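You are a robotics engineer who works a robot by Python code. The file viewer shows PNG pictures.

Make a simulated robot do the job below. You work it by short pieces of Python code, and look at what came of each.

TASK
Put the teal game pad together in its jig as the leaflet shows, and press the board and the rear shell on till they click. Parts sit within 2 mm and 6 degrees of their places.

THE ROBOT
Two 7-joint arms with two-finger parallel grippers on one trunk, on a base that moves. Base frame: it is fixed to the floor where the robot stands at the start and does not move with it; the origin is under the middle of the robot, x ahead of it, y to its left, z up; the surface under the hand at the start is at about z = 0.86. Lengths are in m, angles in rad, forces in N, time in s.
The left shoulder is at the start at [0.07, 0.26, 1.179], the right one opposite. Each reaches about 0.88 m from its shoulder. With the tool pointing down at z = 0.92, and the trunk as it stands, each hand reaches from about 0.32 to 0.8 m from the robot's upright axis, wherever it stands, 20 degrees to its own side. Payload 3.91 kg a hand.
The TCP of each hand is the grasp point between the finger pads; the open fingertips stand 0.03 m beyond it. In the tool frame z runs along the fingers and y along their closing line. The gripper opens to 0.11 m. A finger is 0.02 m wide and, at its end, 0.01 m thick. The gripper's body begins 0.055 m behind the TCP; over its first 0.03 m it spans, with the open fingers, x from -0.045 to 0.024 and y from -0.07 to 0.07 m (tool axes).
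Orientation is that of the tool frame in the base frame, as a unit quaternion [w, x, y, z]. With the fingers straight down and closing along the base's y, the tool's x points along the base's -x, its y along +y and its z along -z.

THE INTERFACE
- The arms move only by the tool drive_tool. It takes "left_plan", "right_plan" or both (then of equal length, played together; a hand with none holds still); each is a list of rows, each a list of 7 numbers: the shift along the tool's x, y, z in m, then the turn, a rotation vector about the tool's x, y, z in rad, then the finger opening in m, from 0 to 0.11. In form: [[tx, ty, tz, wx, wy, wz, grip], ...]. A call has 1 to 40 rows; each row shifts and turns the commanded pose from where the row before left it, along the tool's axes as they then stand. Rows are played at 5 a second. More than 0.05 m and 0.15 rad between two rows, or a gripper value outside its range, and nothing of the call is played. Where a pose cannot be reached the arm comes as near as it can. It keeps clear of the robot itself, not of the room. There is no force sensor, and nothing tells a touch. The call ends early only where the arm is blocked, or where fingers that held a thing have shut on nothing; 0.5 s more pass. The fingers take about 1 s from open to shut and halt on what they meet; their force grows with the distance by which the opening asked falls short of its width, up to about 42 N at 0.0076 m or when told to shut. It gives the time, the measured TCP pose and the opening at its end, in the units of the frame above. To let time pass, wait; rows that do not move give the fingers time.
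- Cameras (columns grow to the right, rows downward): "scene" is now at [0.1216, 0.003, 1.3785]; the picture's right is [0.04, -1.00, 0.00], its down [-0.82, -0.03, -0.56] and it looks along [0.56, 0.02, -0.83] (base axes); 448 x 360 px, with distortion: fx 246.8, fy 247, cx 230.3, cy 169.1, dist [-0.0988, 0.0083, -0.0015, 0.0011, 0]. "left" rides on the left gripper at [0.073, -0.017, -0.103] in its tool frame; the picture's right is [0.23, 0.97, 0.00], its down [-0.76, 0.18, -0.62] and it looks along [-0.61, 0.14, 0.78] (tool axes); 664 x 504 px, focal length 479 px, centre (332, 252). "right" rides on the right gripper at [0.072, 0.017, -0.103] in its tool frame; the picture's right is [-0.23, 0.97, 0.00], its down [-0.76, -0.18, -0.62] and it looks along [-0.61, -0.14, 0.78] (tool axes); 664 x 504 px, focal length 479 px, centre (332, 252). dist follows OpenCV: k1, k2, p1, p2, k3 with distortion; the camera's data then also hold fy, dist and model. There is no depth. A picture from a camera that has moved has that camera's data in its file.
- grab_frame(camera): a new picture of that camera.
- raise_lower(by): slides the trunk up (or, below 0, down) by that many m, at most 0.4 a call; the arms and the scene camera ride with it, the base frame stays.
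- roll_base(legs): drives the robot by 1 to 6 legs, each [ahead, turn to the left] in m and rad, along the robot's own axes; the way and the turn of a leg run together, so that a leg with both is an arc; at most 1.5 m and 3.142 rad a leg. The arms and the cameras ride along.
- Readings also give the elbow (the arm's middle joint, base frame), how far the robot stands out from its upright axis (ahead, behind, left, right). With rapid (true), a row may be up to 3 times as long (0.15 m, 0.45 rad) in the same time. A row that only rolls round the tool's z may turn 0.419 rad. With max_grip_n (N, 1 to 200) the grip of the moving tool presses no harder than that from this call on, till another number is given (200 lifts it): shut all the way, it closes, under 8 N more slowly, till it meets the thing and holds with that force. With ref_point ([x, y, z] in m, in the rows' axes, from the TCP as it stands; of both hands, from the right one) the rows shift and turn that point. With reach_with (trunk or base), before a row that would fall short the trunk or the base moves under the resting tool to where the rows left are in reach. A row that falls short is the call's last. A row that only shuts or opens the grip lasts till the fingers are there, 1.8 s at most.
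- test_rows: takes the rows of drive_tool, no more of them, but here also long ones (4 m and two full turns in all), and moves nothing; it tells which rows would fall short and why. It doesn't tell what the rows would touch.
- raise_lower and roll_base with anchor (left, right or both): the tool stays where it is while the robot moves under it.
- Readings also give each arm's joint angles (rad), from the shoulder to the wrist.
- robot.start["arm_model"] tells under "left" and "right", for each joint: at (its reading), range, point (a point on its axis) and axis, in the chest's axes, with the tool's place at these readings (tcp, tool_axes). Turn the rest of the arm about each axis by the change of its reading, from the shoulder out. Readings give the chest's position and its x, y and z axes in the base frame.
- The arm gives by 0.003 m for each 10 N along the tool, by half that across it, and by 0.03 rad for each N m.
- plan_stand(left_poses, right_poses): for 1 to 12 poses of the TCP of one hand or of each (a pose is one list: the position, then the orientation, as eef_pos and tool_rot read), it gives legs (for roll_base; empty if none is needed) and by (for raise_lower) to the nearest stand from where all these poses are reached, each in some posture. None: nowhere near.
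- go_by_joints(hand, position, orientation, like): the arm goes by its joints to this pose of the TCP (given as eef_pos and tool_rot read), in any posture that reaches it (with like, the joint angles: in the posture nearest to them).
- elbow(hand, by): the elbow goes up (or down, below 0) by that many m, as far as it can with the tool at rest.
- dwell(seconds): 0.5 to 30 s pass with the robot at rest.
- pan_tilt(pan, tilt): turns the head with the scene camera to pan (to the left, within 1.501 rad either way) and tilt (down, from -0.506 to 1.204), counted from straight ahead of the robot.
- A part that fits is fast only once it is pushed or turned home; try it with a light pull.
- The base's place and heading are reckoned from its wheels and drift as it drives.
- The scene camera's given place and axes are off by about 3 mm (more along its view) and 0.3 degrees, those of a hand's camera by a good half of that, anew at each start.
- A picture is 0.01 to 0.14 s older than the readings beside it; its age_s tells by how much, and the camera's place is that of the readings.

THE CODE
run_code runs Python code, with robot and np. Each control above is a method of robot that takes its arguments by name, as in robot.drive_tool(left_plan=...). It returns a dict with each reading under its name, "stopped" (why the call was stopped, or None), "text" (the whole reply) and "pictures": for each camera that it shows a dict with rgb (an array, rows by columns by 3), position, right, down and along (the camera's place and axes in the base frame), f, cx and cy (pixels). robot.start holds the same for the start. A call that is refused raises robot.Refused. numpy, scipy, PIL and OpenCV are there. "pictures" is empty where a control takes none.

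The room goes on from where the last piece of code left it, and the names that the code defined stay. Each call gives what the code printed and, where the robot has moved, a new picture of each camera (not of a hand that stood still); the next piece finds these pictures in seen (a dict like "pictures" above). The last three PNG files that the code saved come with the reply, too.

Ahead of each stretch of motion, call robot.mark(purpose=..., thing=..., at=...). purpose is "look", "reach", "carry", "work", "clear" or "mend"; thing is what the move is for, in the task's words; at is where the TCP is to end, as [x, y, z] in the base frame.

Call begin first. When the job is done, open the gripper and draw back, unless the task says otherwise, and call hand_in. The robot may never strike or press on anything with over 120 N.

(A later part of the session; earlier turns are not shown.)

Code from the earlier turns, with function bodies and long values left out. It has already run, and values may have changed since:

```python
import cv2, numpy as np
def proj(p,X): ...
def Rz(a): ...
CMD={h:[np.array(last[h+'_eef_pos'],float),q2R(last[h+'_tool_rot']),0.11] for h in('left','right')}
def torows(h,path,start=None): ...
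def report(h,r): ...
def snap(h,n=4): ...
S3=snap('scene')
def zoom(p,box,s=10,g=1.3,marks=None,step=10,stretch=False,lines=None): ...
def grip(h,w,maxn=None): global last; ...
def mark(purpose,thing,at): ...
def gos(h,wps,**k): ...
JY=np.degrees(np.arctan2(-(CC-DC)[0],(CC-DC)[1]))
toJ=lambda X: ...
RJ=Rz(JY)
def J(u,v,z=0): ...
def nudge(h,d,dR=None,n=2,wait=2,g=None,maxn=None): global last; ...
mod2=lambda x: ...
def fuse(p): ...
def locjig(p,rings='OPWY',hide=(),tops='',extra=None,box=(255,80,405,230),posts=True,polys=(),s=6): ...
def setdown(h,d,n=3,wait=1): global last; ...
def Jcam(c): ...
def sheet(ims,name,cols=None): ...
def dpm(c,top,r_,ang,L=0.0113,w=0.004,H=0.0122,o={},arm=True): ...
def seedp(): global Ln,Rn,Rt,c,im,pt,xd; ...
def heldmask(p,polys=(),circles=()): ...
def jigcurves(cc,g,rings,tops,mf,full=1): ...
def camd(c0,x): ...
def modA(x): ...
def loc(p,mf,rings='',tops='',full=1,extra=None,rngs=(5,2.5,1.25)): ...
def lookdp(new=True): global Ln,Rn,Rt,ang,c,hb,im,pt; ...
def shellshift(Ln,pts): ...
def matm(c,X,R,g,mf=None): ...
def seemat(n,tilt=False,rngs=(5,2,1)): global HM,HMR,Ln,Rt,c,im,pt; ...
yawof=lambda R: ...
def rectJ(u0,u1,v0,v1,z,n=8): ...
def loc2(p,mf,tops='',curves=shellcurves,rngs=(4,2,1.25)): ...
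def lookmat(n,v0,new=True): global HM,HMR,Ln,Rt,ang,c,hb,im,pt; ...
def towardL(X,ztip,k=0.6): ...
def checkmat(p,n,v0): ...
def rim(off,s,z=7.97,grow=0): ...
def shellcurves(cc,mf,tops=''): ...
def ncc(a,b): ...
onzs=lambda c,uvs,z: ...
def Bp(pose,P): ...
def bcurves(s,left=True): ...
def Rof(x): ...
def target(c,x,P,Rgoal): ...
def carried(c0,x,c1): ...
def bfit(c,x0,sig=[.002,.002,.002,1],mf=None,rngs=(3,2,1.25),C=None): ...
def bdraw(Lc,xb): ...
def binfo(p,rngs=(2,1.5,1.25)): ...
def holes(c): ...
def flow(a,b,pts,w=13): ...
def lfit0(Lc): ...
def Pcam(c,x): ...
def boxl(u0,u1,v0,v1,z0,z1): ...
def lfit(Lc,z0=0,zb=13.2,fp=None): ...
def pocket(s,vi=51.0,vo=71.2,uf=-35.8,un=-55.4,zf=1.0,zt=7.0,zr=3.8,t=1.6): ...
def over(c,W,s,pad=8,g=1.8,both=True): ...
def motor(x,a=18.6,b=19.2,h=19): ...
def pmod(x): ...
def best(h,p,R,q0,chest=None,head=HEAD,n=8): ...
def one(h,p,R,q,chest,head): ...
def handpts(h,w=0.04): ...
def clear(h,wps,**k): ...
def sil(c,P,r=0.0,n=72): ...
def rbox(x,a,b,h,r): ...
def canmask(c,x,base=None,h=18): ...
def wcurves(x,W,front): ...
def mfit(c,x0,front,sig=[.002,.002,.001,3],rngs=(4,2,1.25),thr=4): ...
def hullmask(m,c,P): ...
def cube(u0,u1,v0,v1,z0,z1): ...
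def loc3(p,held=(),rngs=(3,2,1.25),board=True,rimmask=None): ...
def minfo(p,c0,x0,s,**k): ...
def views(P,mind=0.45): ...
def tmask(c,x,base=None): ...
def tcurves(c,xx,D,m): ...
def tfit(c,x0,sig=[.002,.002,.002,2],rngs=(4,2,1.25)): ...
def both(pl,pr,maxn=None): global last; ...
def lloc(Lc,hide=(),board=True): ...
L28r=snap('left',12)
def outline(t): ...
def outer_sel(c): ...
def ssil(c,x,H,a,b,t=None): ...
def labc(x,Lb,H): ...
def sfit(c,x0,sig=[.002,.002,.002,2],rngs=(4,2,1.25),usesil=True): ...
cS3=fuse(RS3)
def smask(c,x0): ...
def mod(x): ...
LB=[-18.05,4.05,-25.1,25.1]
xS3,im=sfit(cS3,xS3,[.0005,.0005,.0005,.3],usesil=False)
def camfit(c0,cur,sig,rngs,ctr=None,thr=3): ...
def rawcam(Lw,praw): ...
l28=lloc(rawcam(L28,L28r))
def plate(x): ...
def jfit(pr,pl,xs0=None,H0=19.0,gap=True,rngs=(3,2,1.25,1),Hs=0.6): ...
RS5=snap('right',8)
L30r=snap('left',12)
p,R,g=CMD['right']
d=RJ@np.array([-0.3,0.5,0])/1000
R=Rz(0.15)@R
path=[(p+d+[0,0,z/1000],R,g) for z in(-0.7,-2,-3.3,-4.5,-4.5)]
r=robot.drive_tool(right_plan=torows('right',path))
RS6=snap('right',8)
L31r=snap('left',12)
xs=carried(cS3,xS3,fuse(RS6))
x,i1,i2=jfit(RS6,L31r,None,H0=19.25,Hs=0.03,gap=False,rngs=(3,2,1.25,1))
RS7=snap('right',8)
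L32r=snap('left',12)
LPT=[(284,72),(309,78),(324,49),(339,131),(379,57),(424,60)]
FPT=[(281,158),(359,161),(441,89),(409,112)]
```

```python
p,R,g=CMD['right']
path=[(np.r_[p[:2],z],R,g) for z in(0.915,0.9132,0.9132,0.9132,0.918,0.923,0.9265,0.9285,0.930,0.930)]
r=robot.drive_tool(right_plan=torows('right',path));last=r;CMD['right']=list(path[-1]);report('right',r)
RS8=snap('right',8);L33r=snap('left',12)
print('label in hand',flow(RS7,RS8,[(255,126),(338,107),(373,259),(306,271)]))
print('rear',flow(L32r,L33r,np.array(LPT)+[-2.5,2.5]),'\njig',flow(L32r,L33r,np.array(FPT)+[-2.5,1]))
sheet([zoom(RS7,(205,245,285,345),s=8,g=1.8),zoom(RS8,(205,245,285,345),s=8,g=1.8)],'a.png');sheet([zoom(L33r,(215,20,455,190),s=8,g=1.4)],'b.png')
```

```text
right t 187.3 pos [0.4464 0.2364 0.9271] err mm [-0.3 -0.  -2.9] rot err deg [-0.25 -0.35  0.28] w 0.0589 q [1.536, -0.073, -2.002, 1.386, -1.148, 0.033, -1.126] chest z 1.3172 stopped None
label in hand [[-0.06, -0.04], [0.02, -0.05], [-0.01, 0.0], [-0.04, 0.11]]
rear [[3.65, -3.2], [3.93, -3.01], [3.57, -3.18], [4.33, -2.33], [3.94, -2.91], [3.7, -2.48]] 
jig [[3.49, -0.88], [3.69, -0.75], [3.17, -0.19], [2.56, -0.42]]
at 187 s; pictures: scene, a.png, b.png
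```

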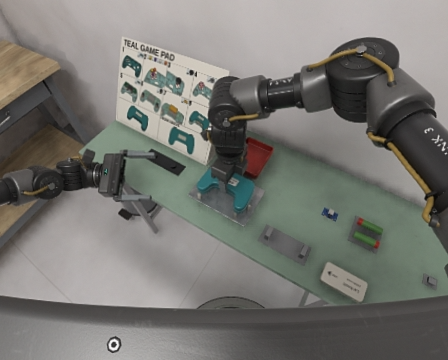

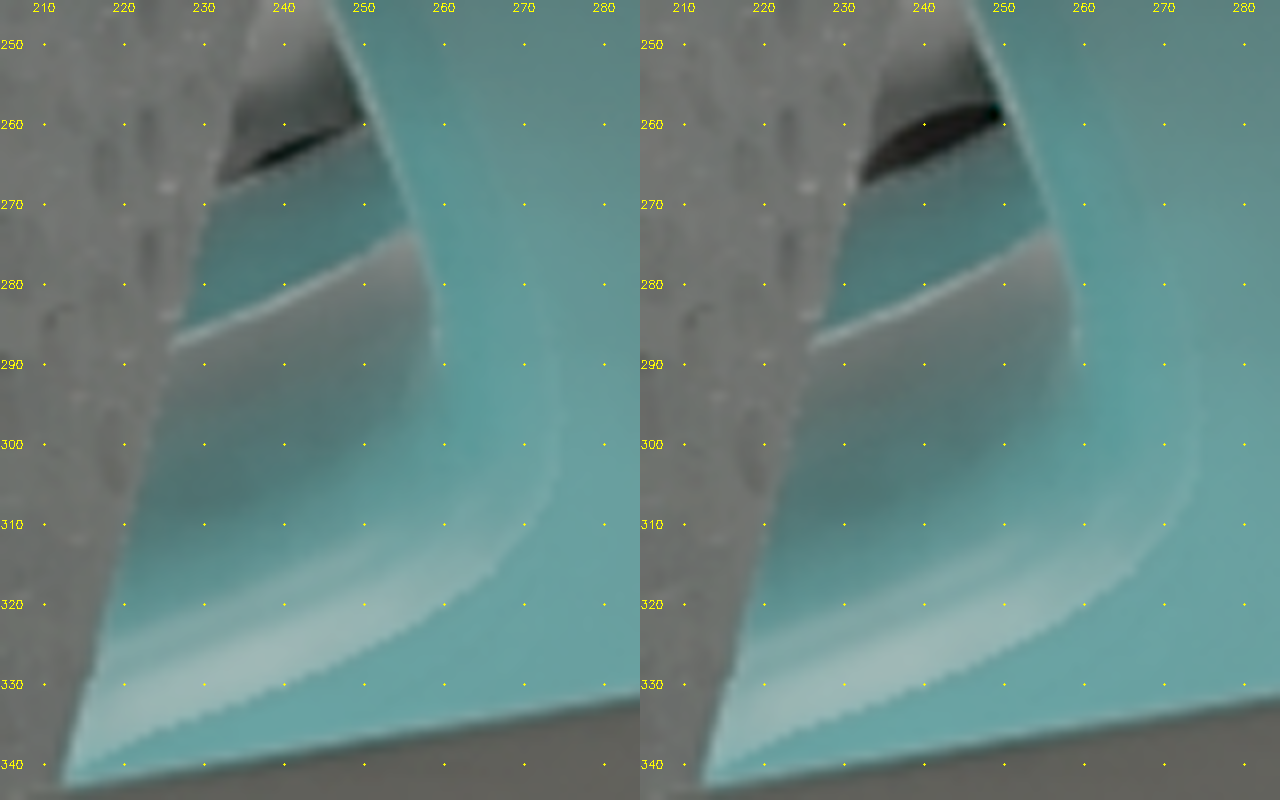

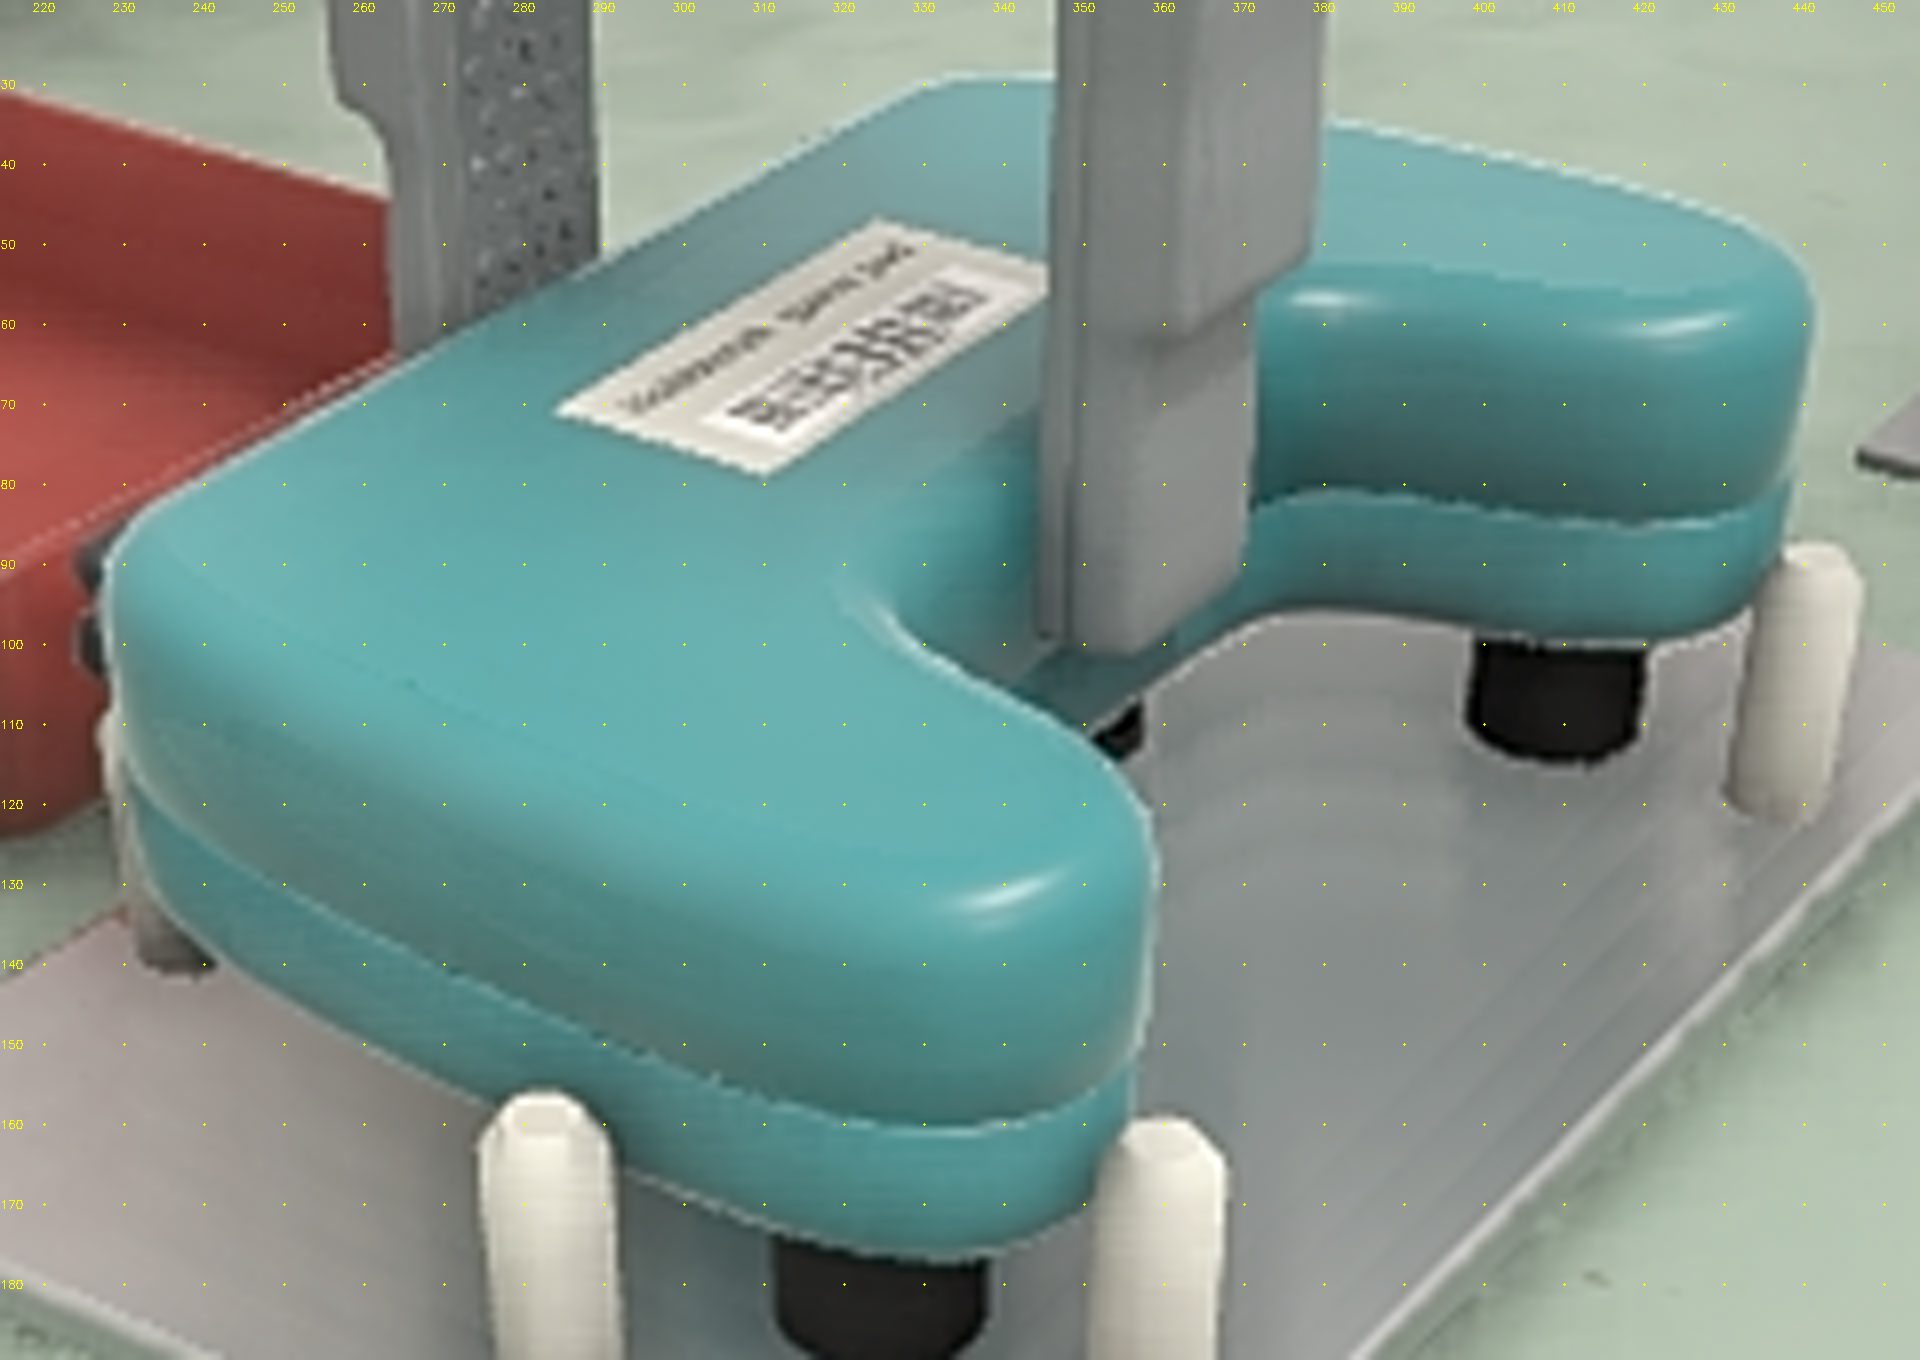

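```python
nudge('right',(0,0,-0.0045),n=2,wait=1)
mark('clear','rear shell',[0.43,0.17,1.01])
grip('right',0.074)
p=CMD['right'][0]
gos('right',[(p+[0,0,0.045],None,0.085,0.02),((0.43,0.17,1.01),None,0.10,0.03)],blend=0.012)
RS9=snap('right',8);L34r=snap('left',12);SC9=snap('scene',6)
print('rear',flow(L33r,L34r,np.array(LPT)+[1.3,-0.5]),'\njig',flow(L33r,L34r,np.array(FPT)+[1,0]))
l=dict(l28);l['rgb']=L34r['rgb'];xs=np.r_[J(0,0,7.97),JY]
print('jig since battery',flow(L28r,L34r,FPT))
sheet([zoom(l,(215,20,455,190),s=8,g=1.4,lines=[proj(l,e) for e in labc(xs,LB,19.25)])],'b.png')
sheet([cv2.resize(S3['rgb'],None,fx=2,fy=2,interpolation=cv2.INTER_CUBIC),cv2.resize(SC9['rgb'],None,fx=2,fy=2,interpolation=cv2.INTER_CUBIC)],'a.png')
```

```text
right t 188.0 pos [0.4451 0.2356 0.9265] err mm [-1.6 -0.8  1. ] rot err deg [ 0.   -0.12  0.28] w 0.0589 q [1.532, -0.072, -2.002, 1.384, -1.143, 0.033, -1.133] chest z 1.3174 stopped None
right t 188.8 pos [0.4441 0.2355 0.9259] err mm [-2.6 -0.9  0.4] rot err deg [-0.08 -0.04  0.35] w 0.0738 q [1.529, -0.07, -2.002, 1.384, -1.141, 0.031, -1.131] chest z 1.3173 stopped None
every row is in reach
right t 190.4 pos [0.4301 0.1677 1.0094] err mm [ 0.1 -2.3 -0.6] rot err deg [ 0.08 -0.2   0.35] w 0.1 q [1.682, 0.115, -1.904, 1.822, -1.232, 0.023, -0.911] chest z 1.3192 stopped None
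rear [[-0.75, -7.11], [-0.75, 2.02], [-1.15, 1.97], [-1.14, 1.12], [-68.73, 42.45], [-1.55, 1.88]] 
jig [[-1.0, 0.09], [-1.01, 0.18], [-0.63, -0.19], [-0.76, 0.12]]
jig since battery [[-0.18, 0.42], [-0.04, 0.74], [0.55, 0.84], [0.55, 0.49]]
at 190 s; pictures: scene, right, b.png, a.png
```

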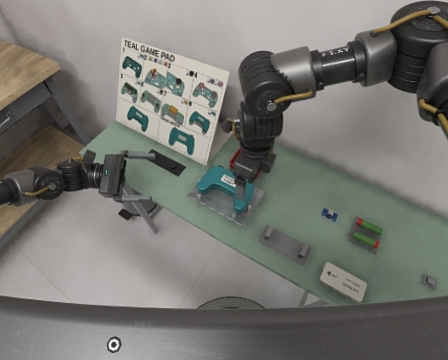

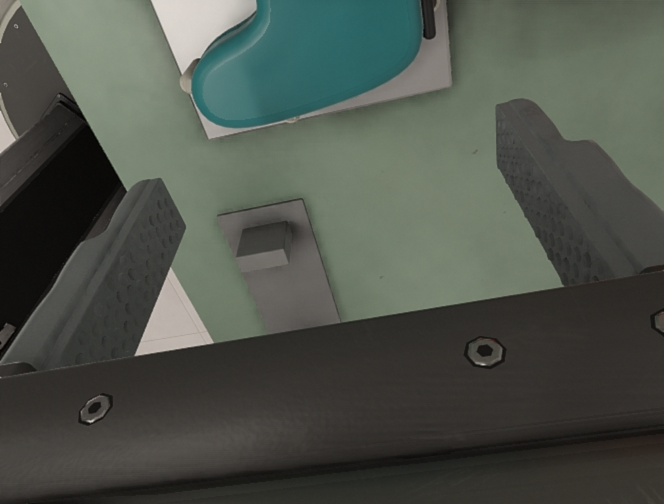

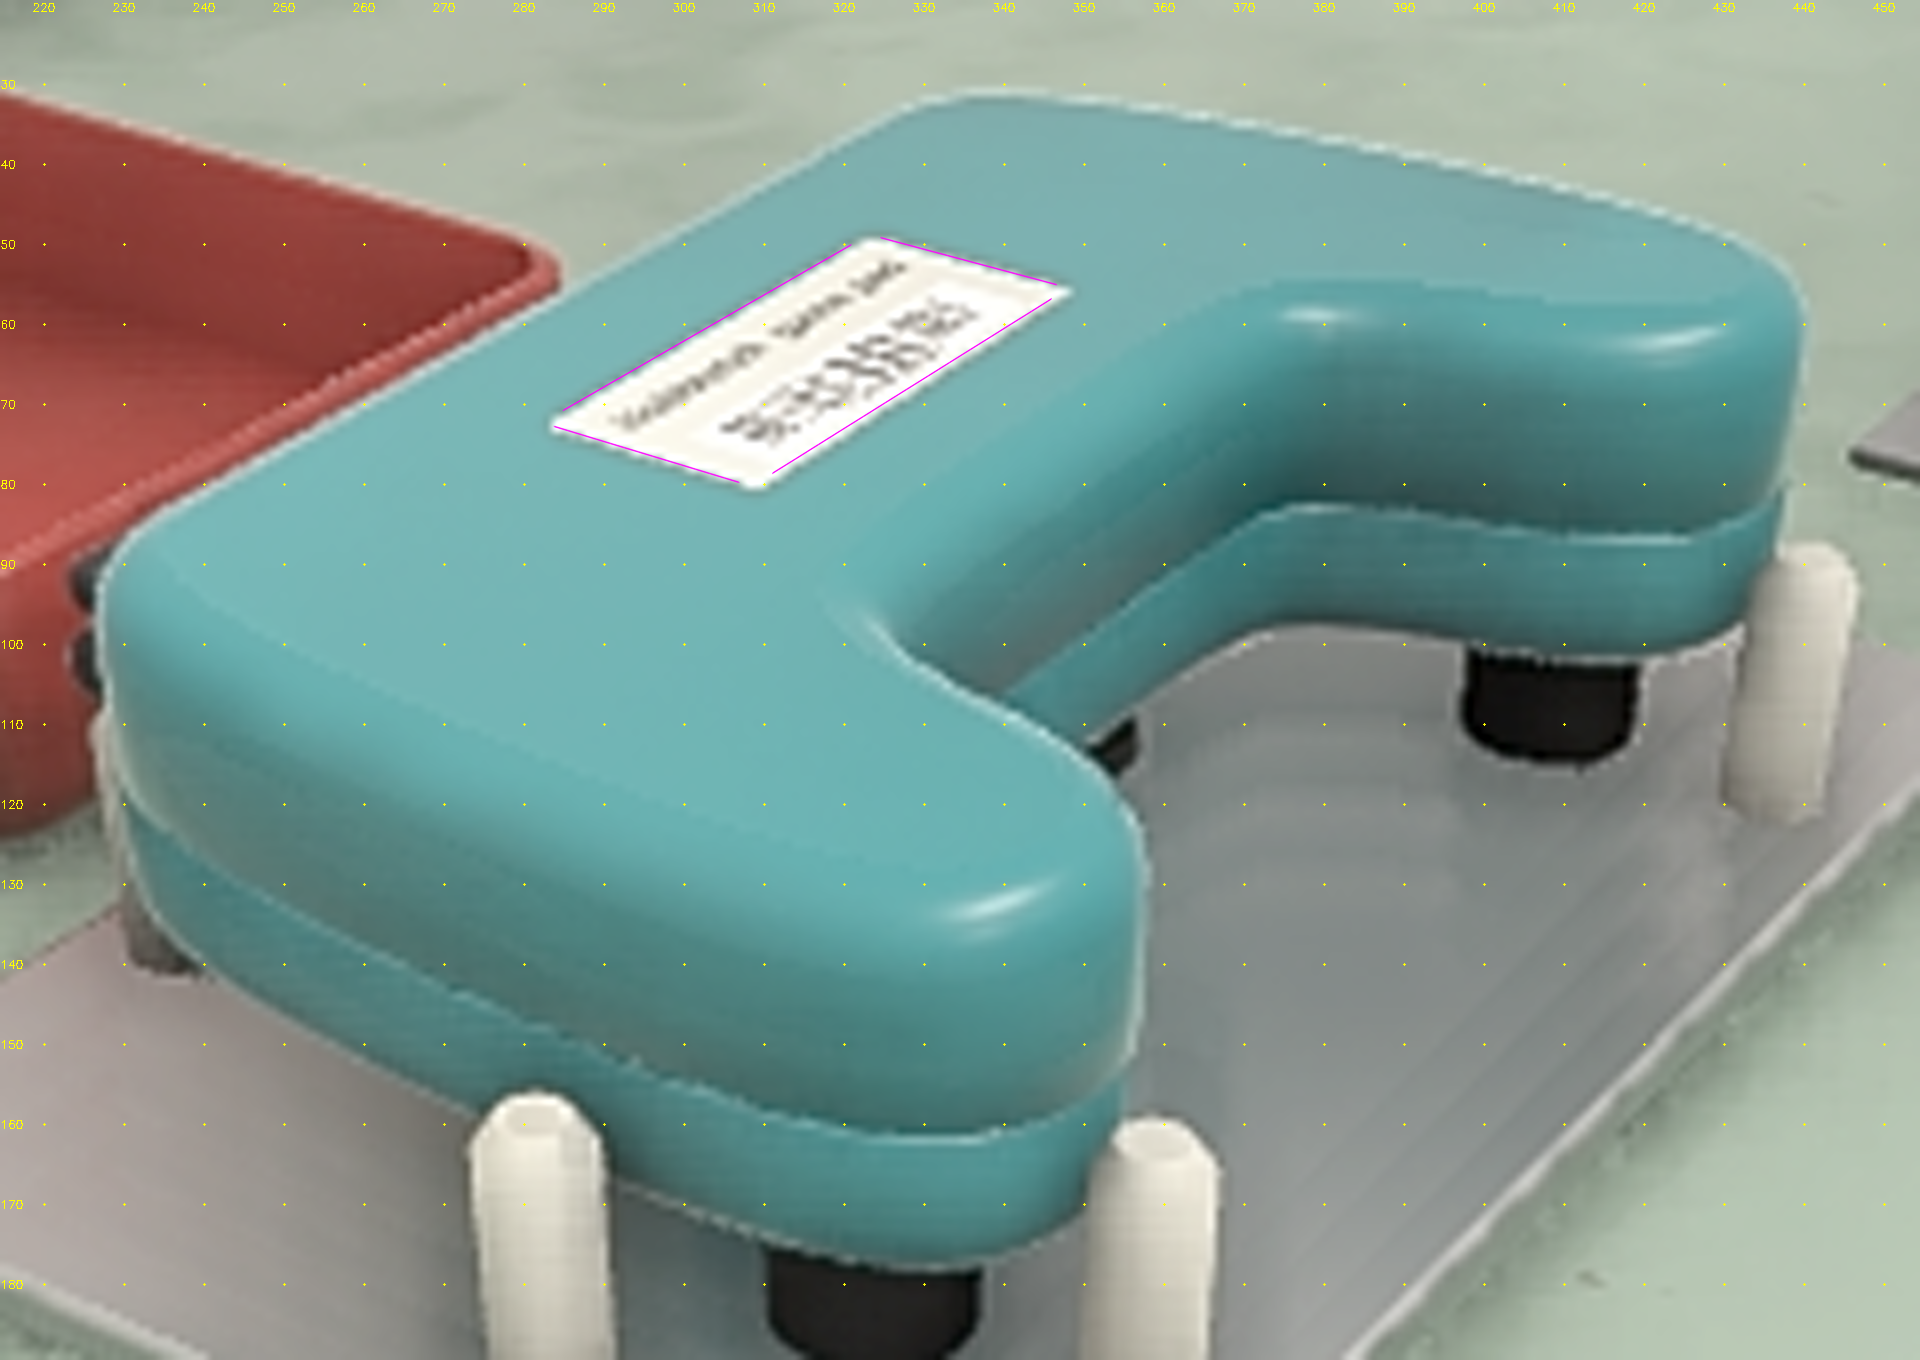

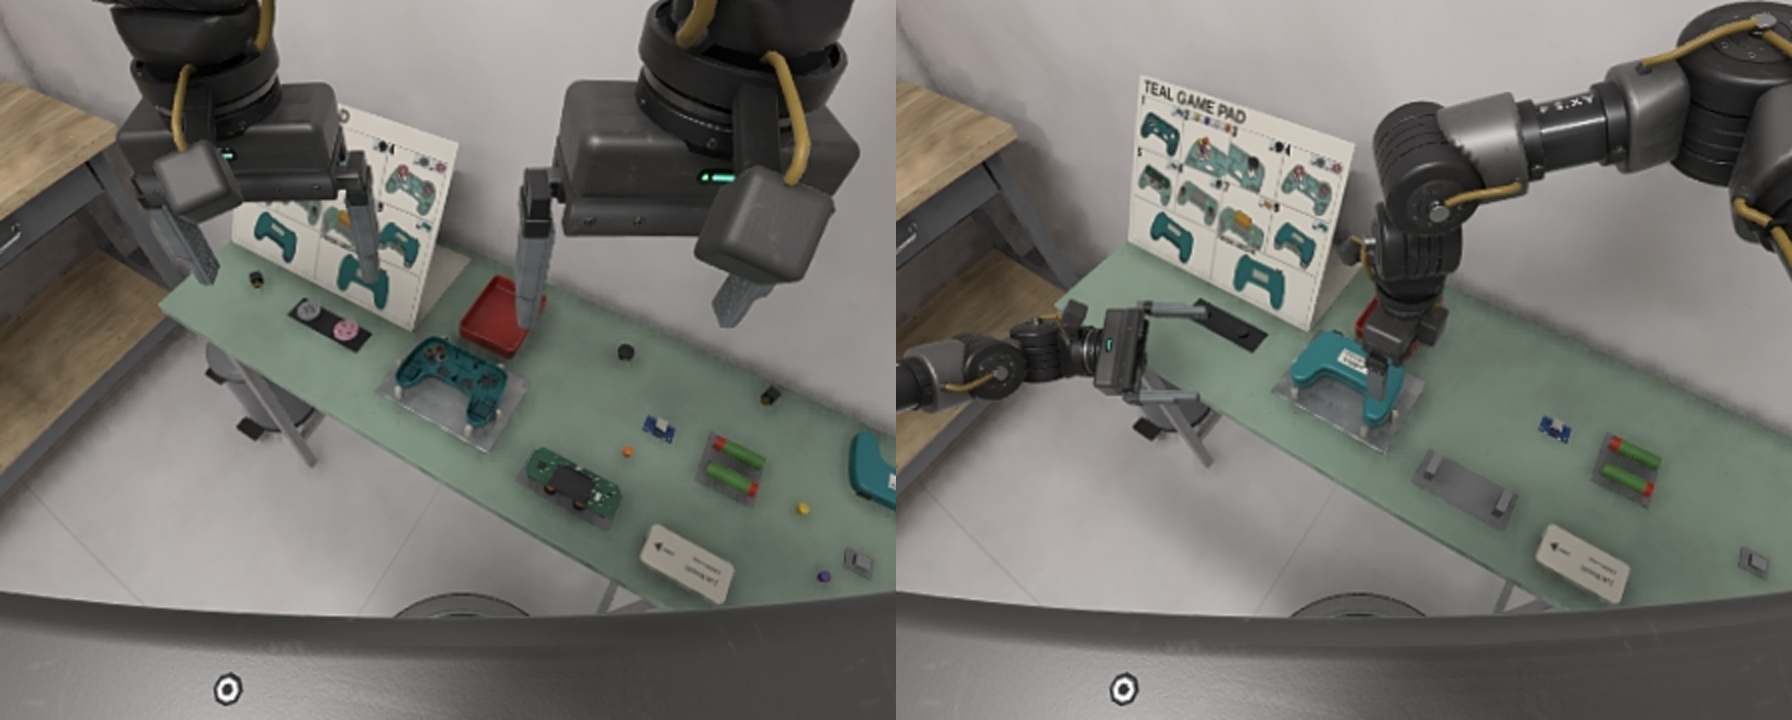

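Request:
hand_in()

```text
Handed in.
```

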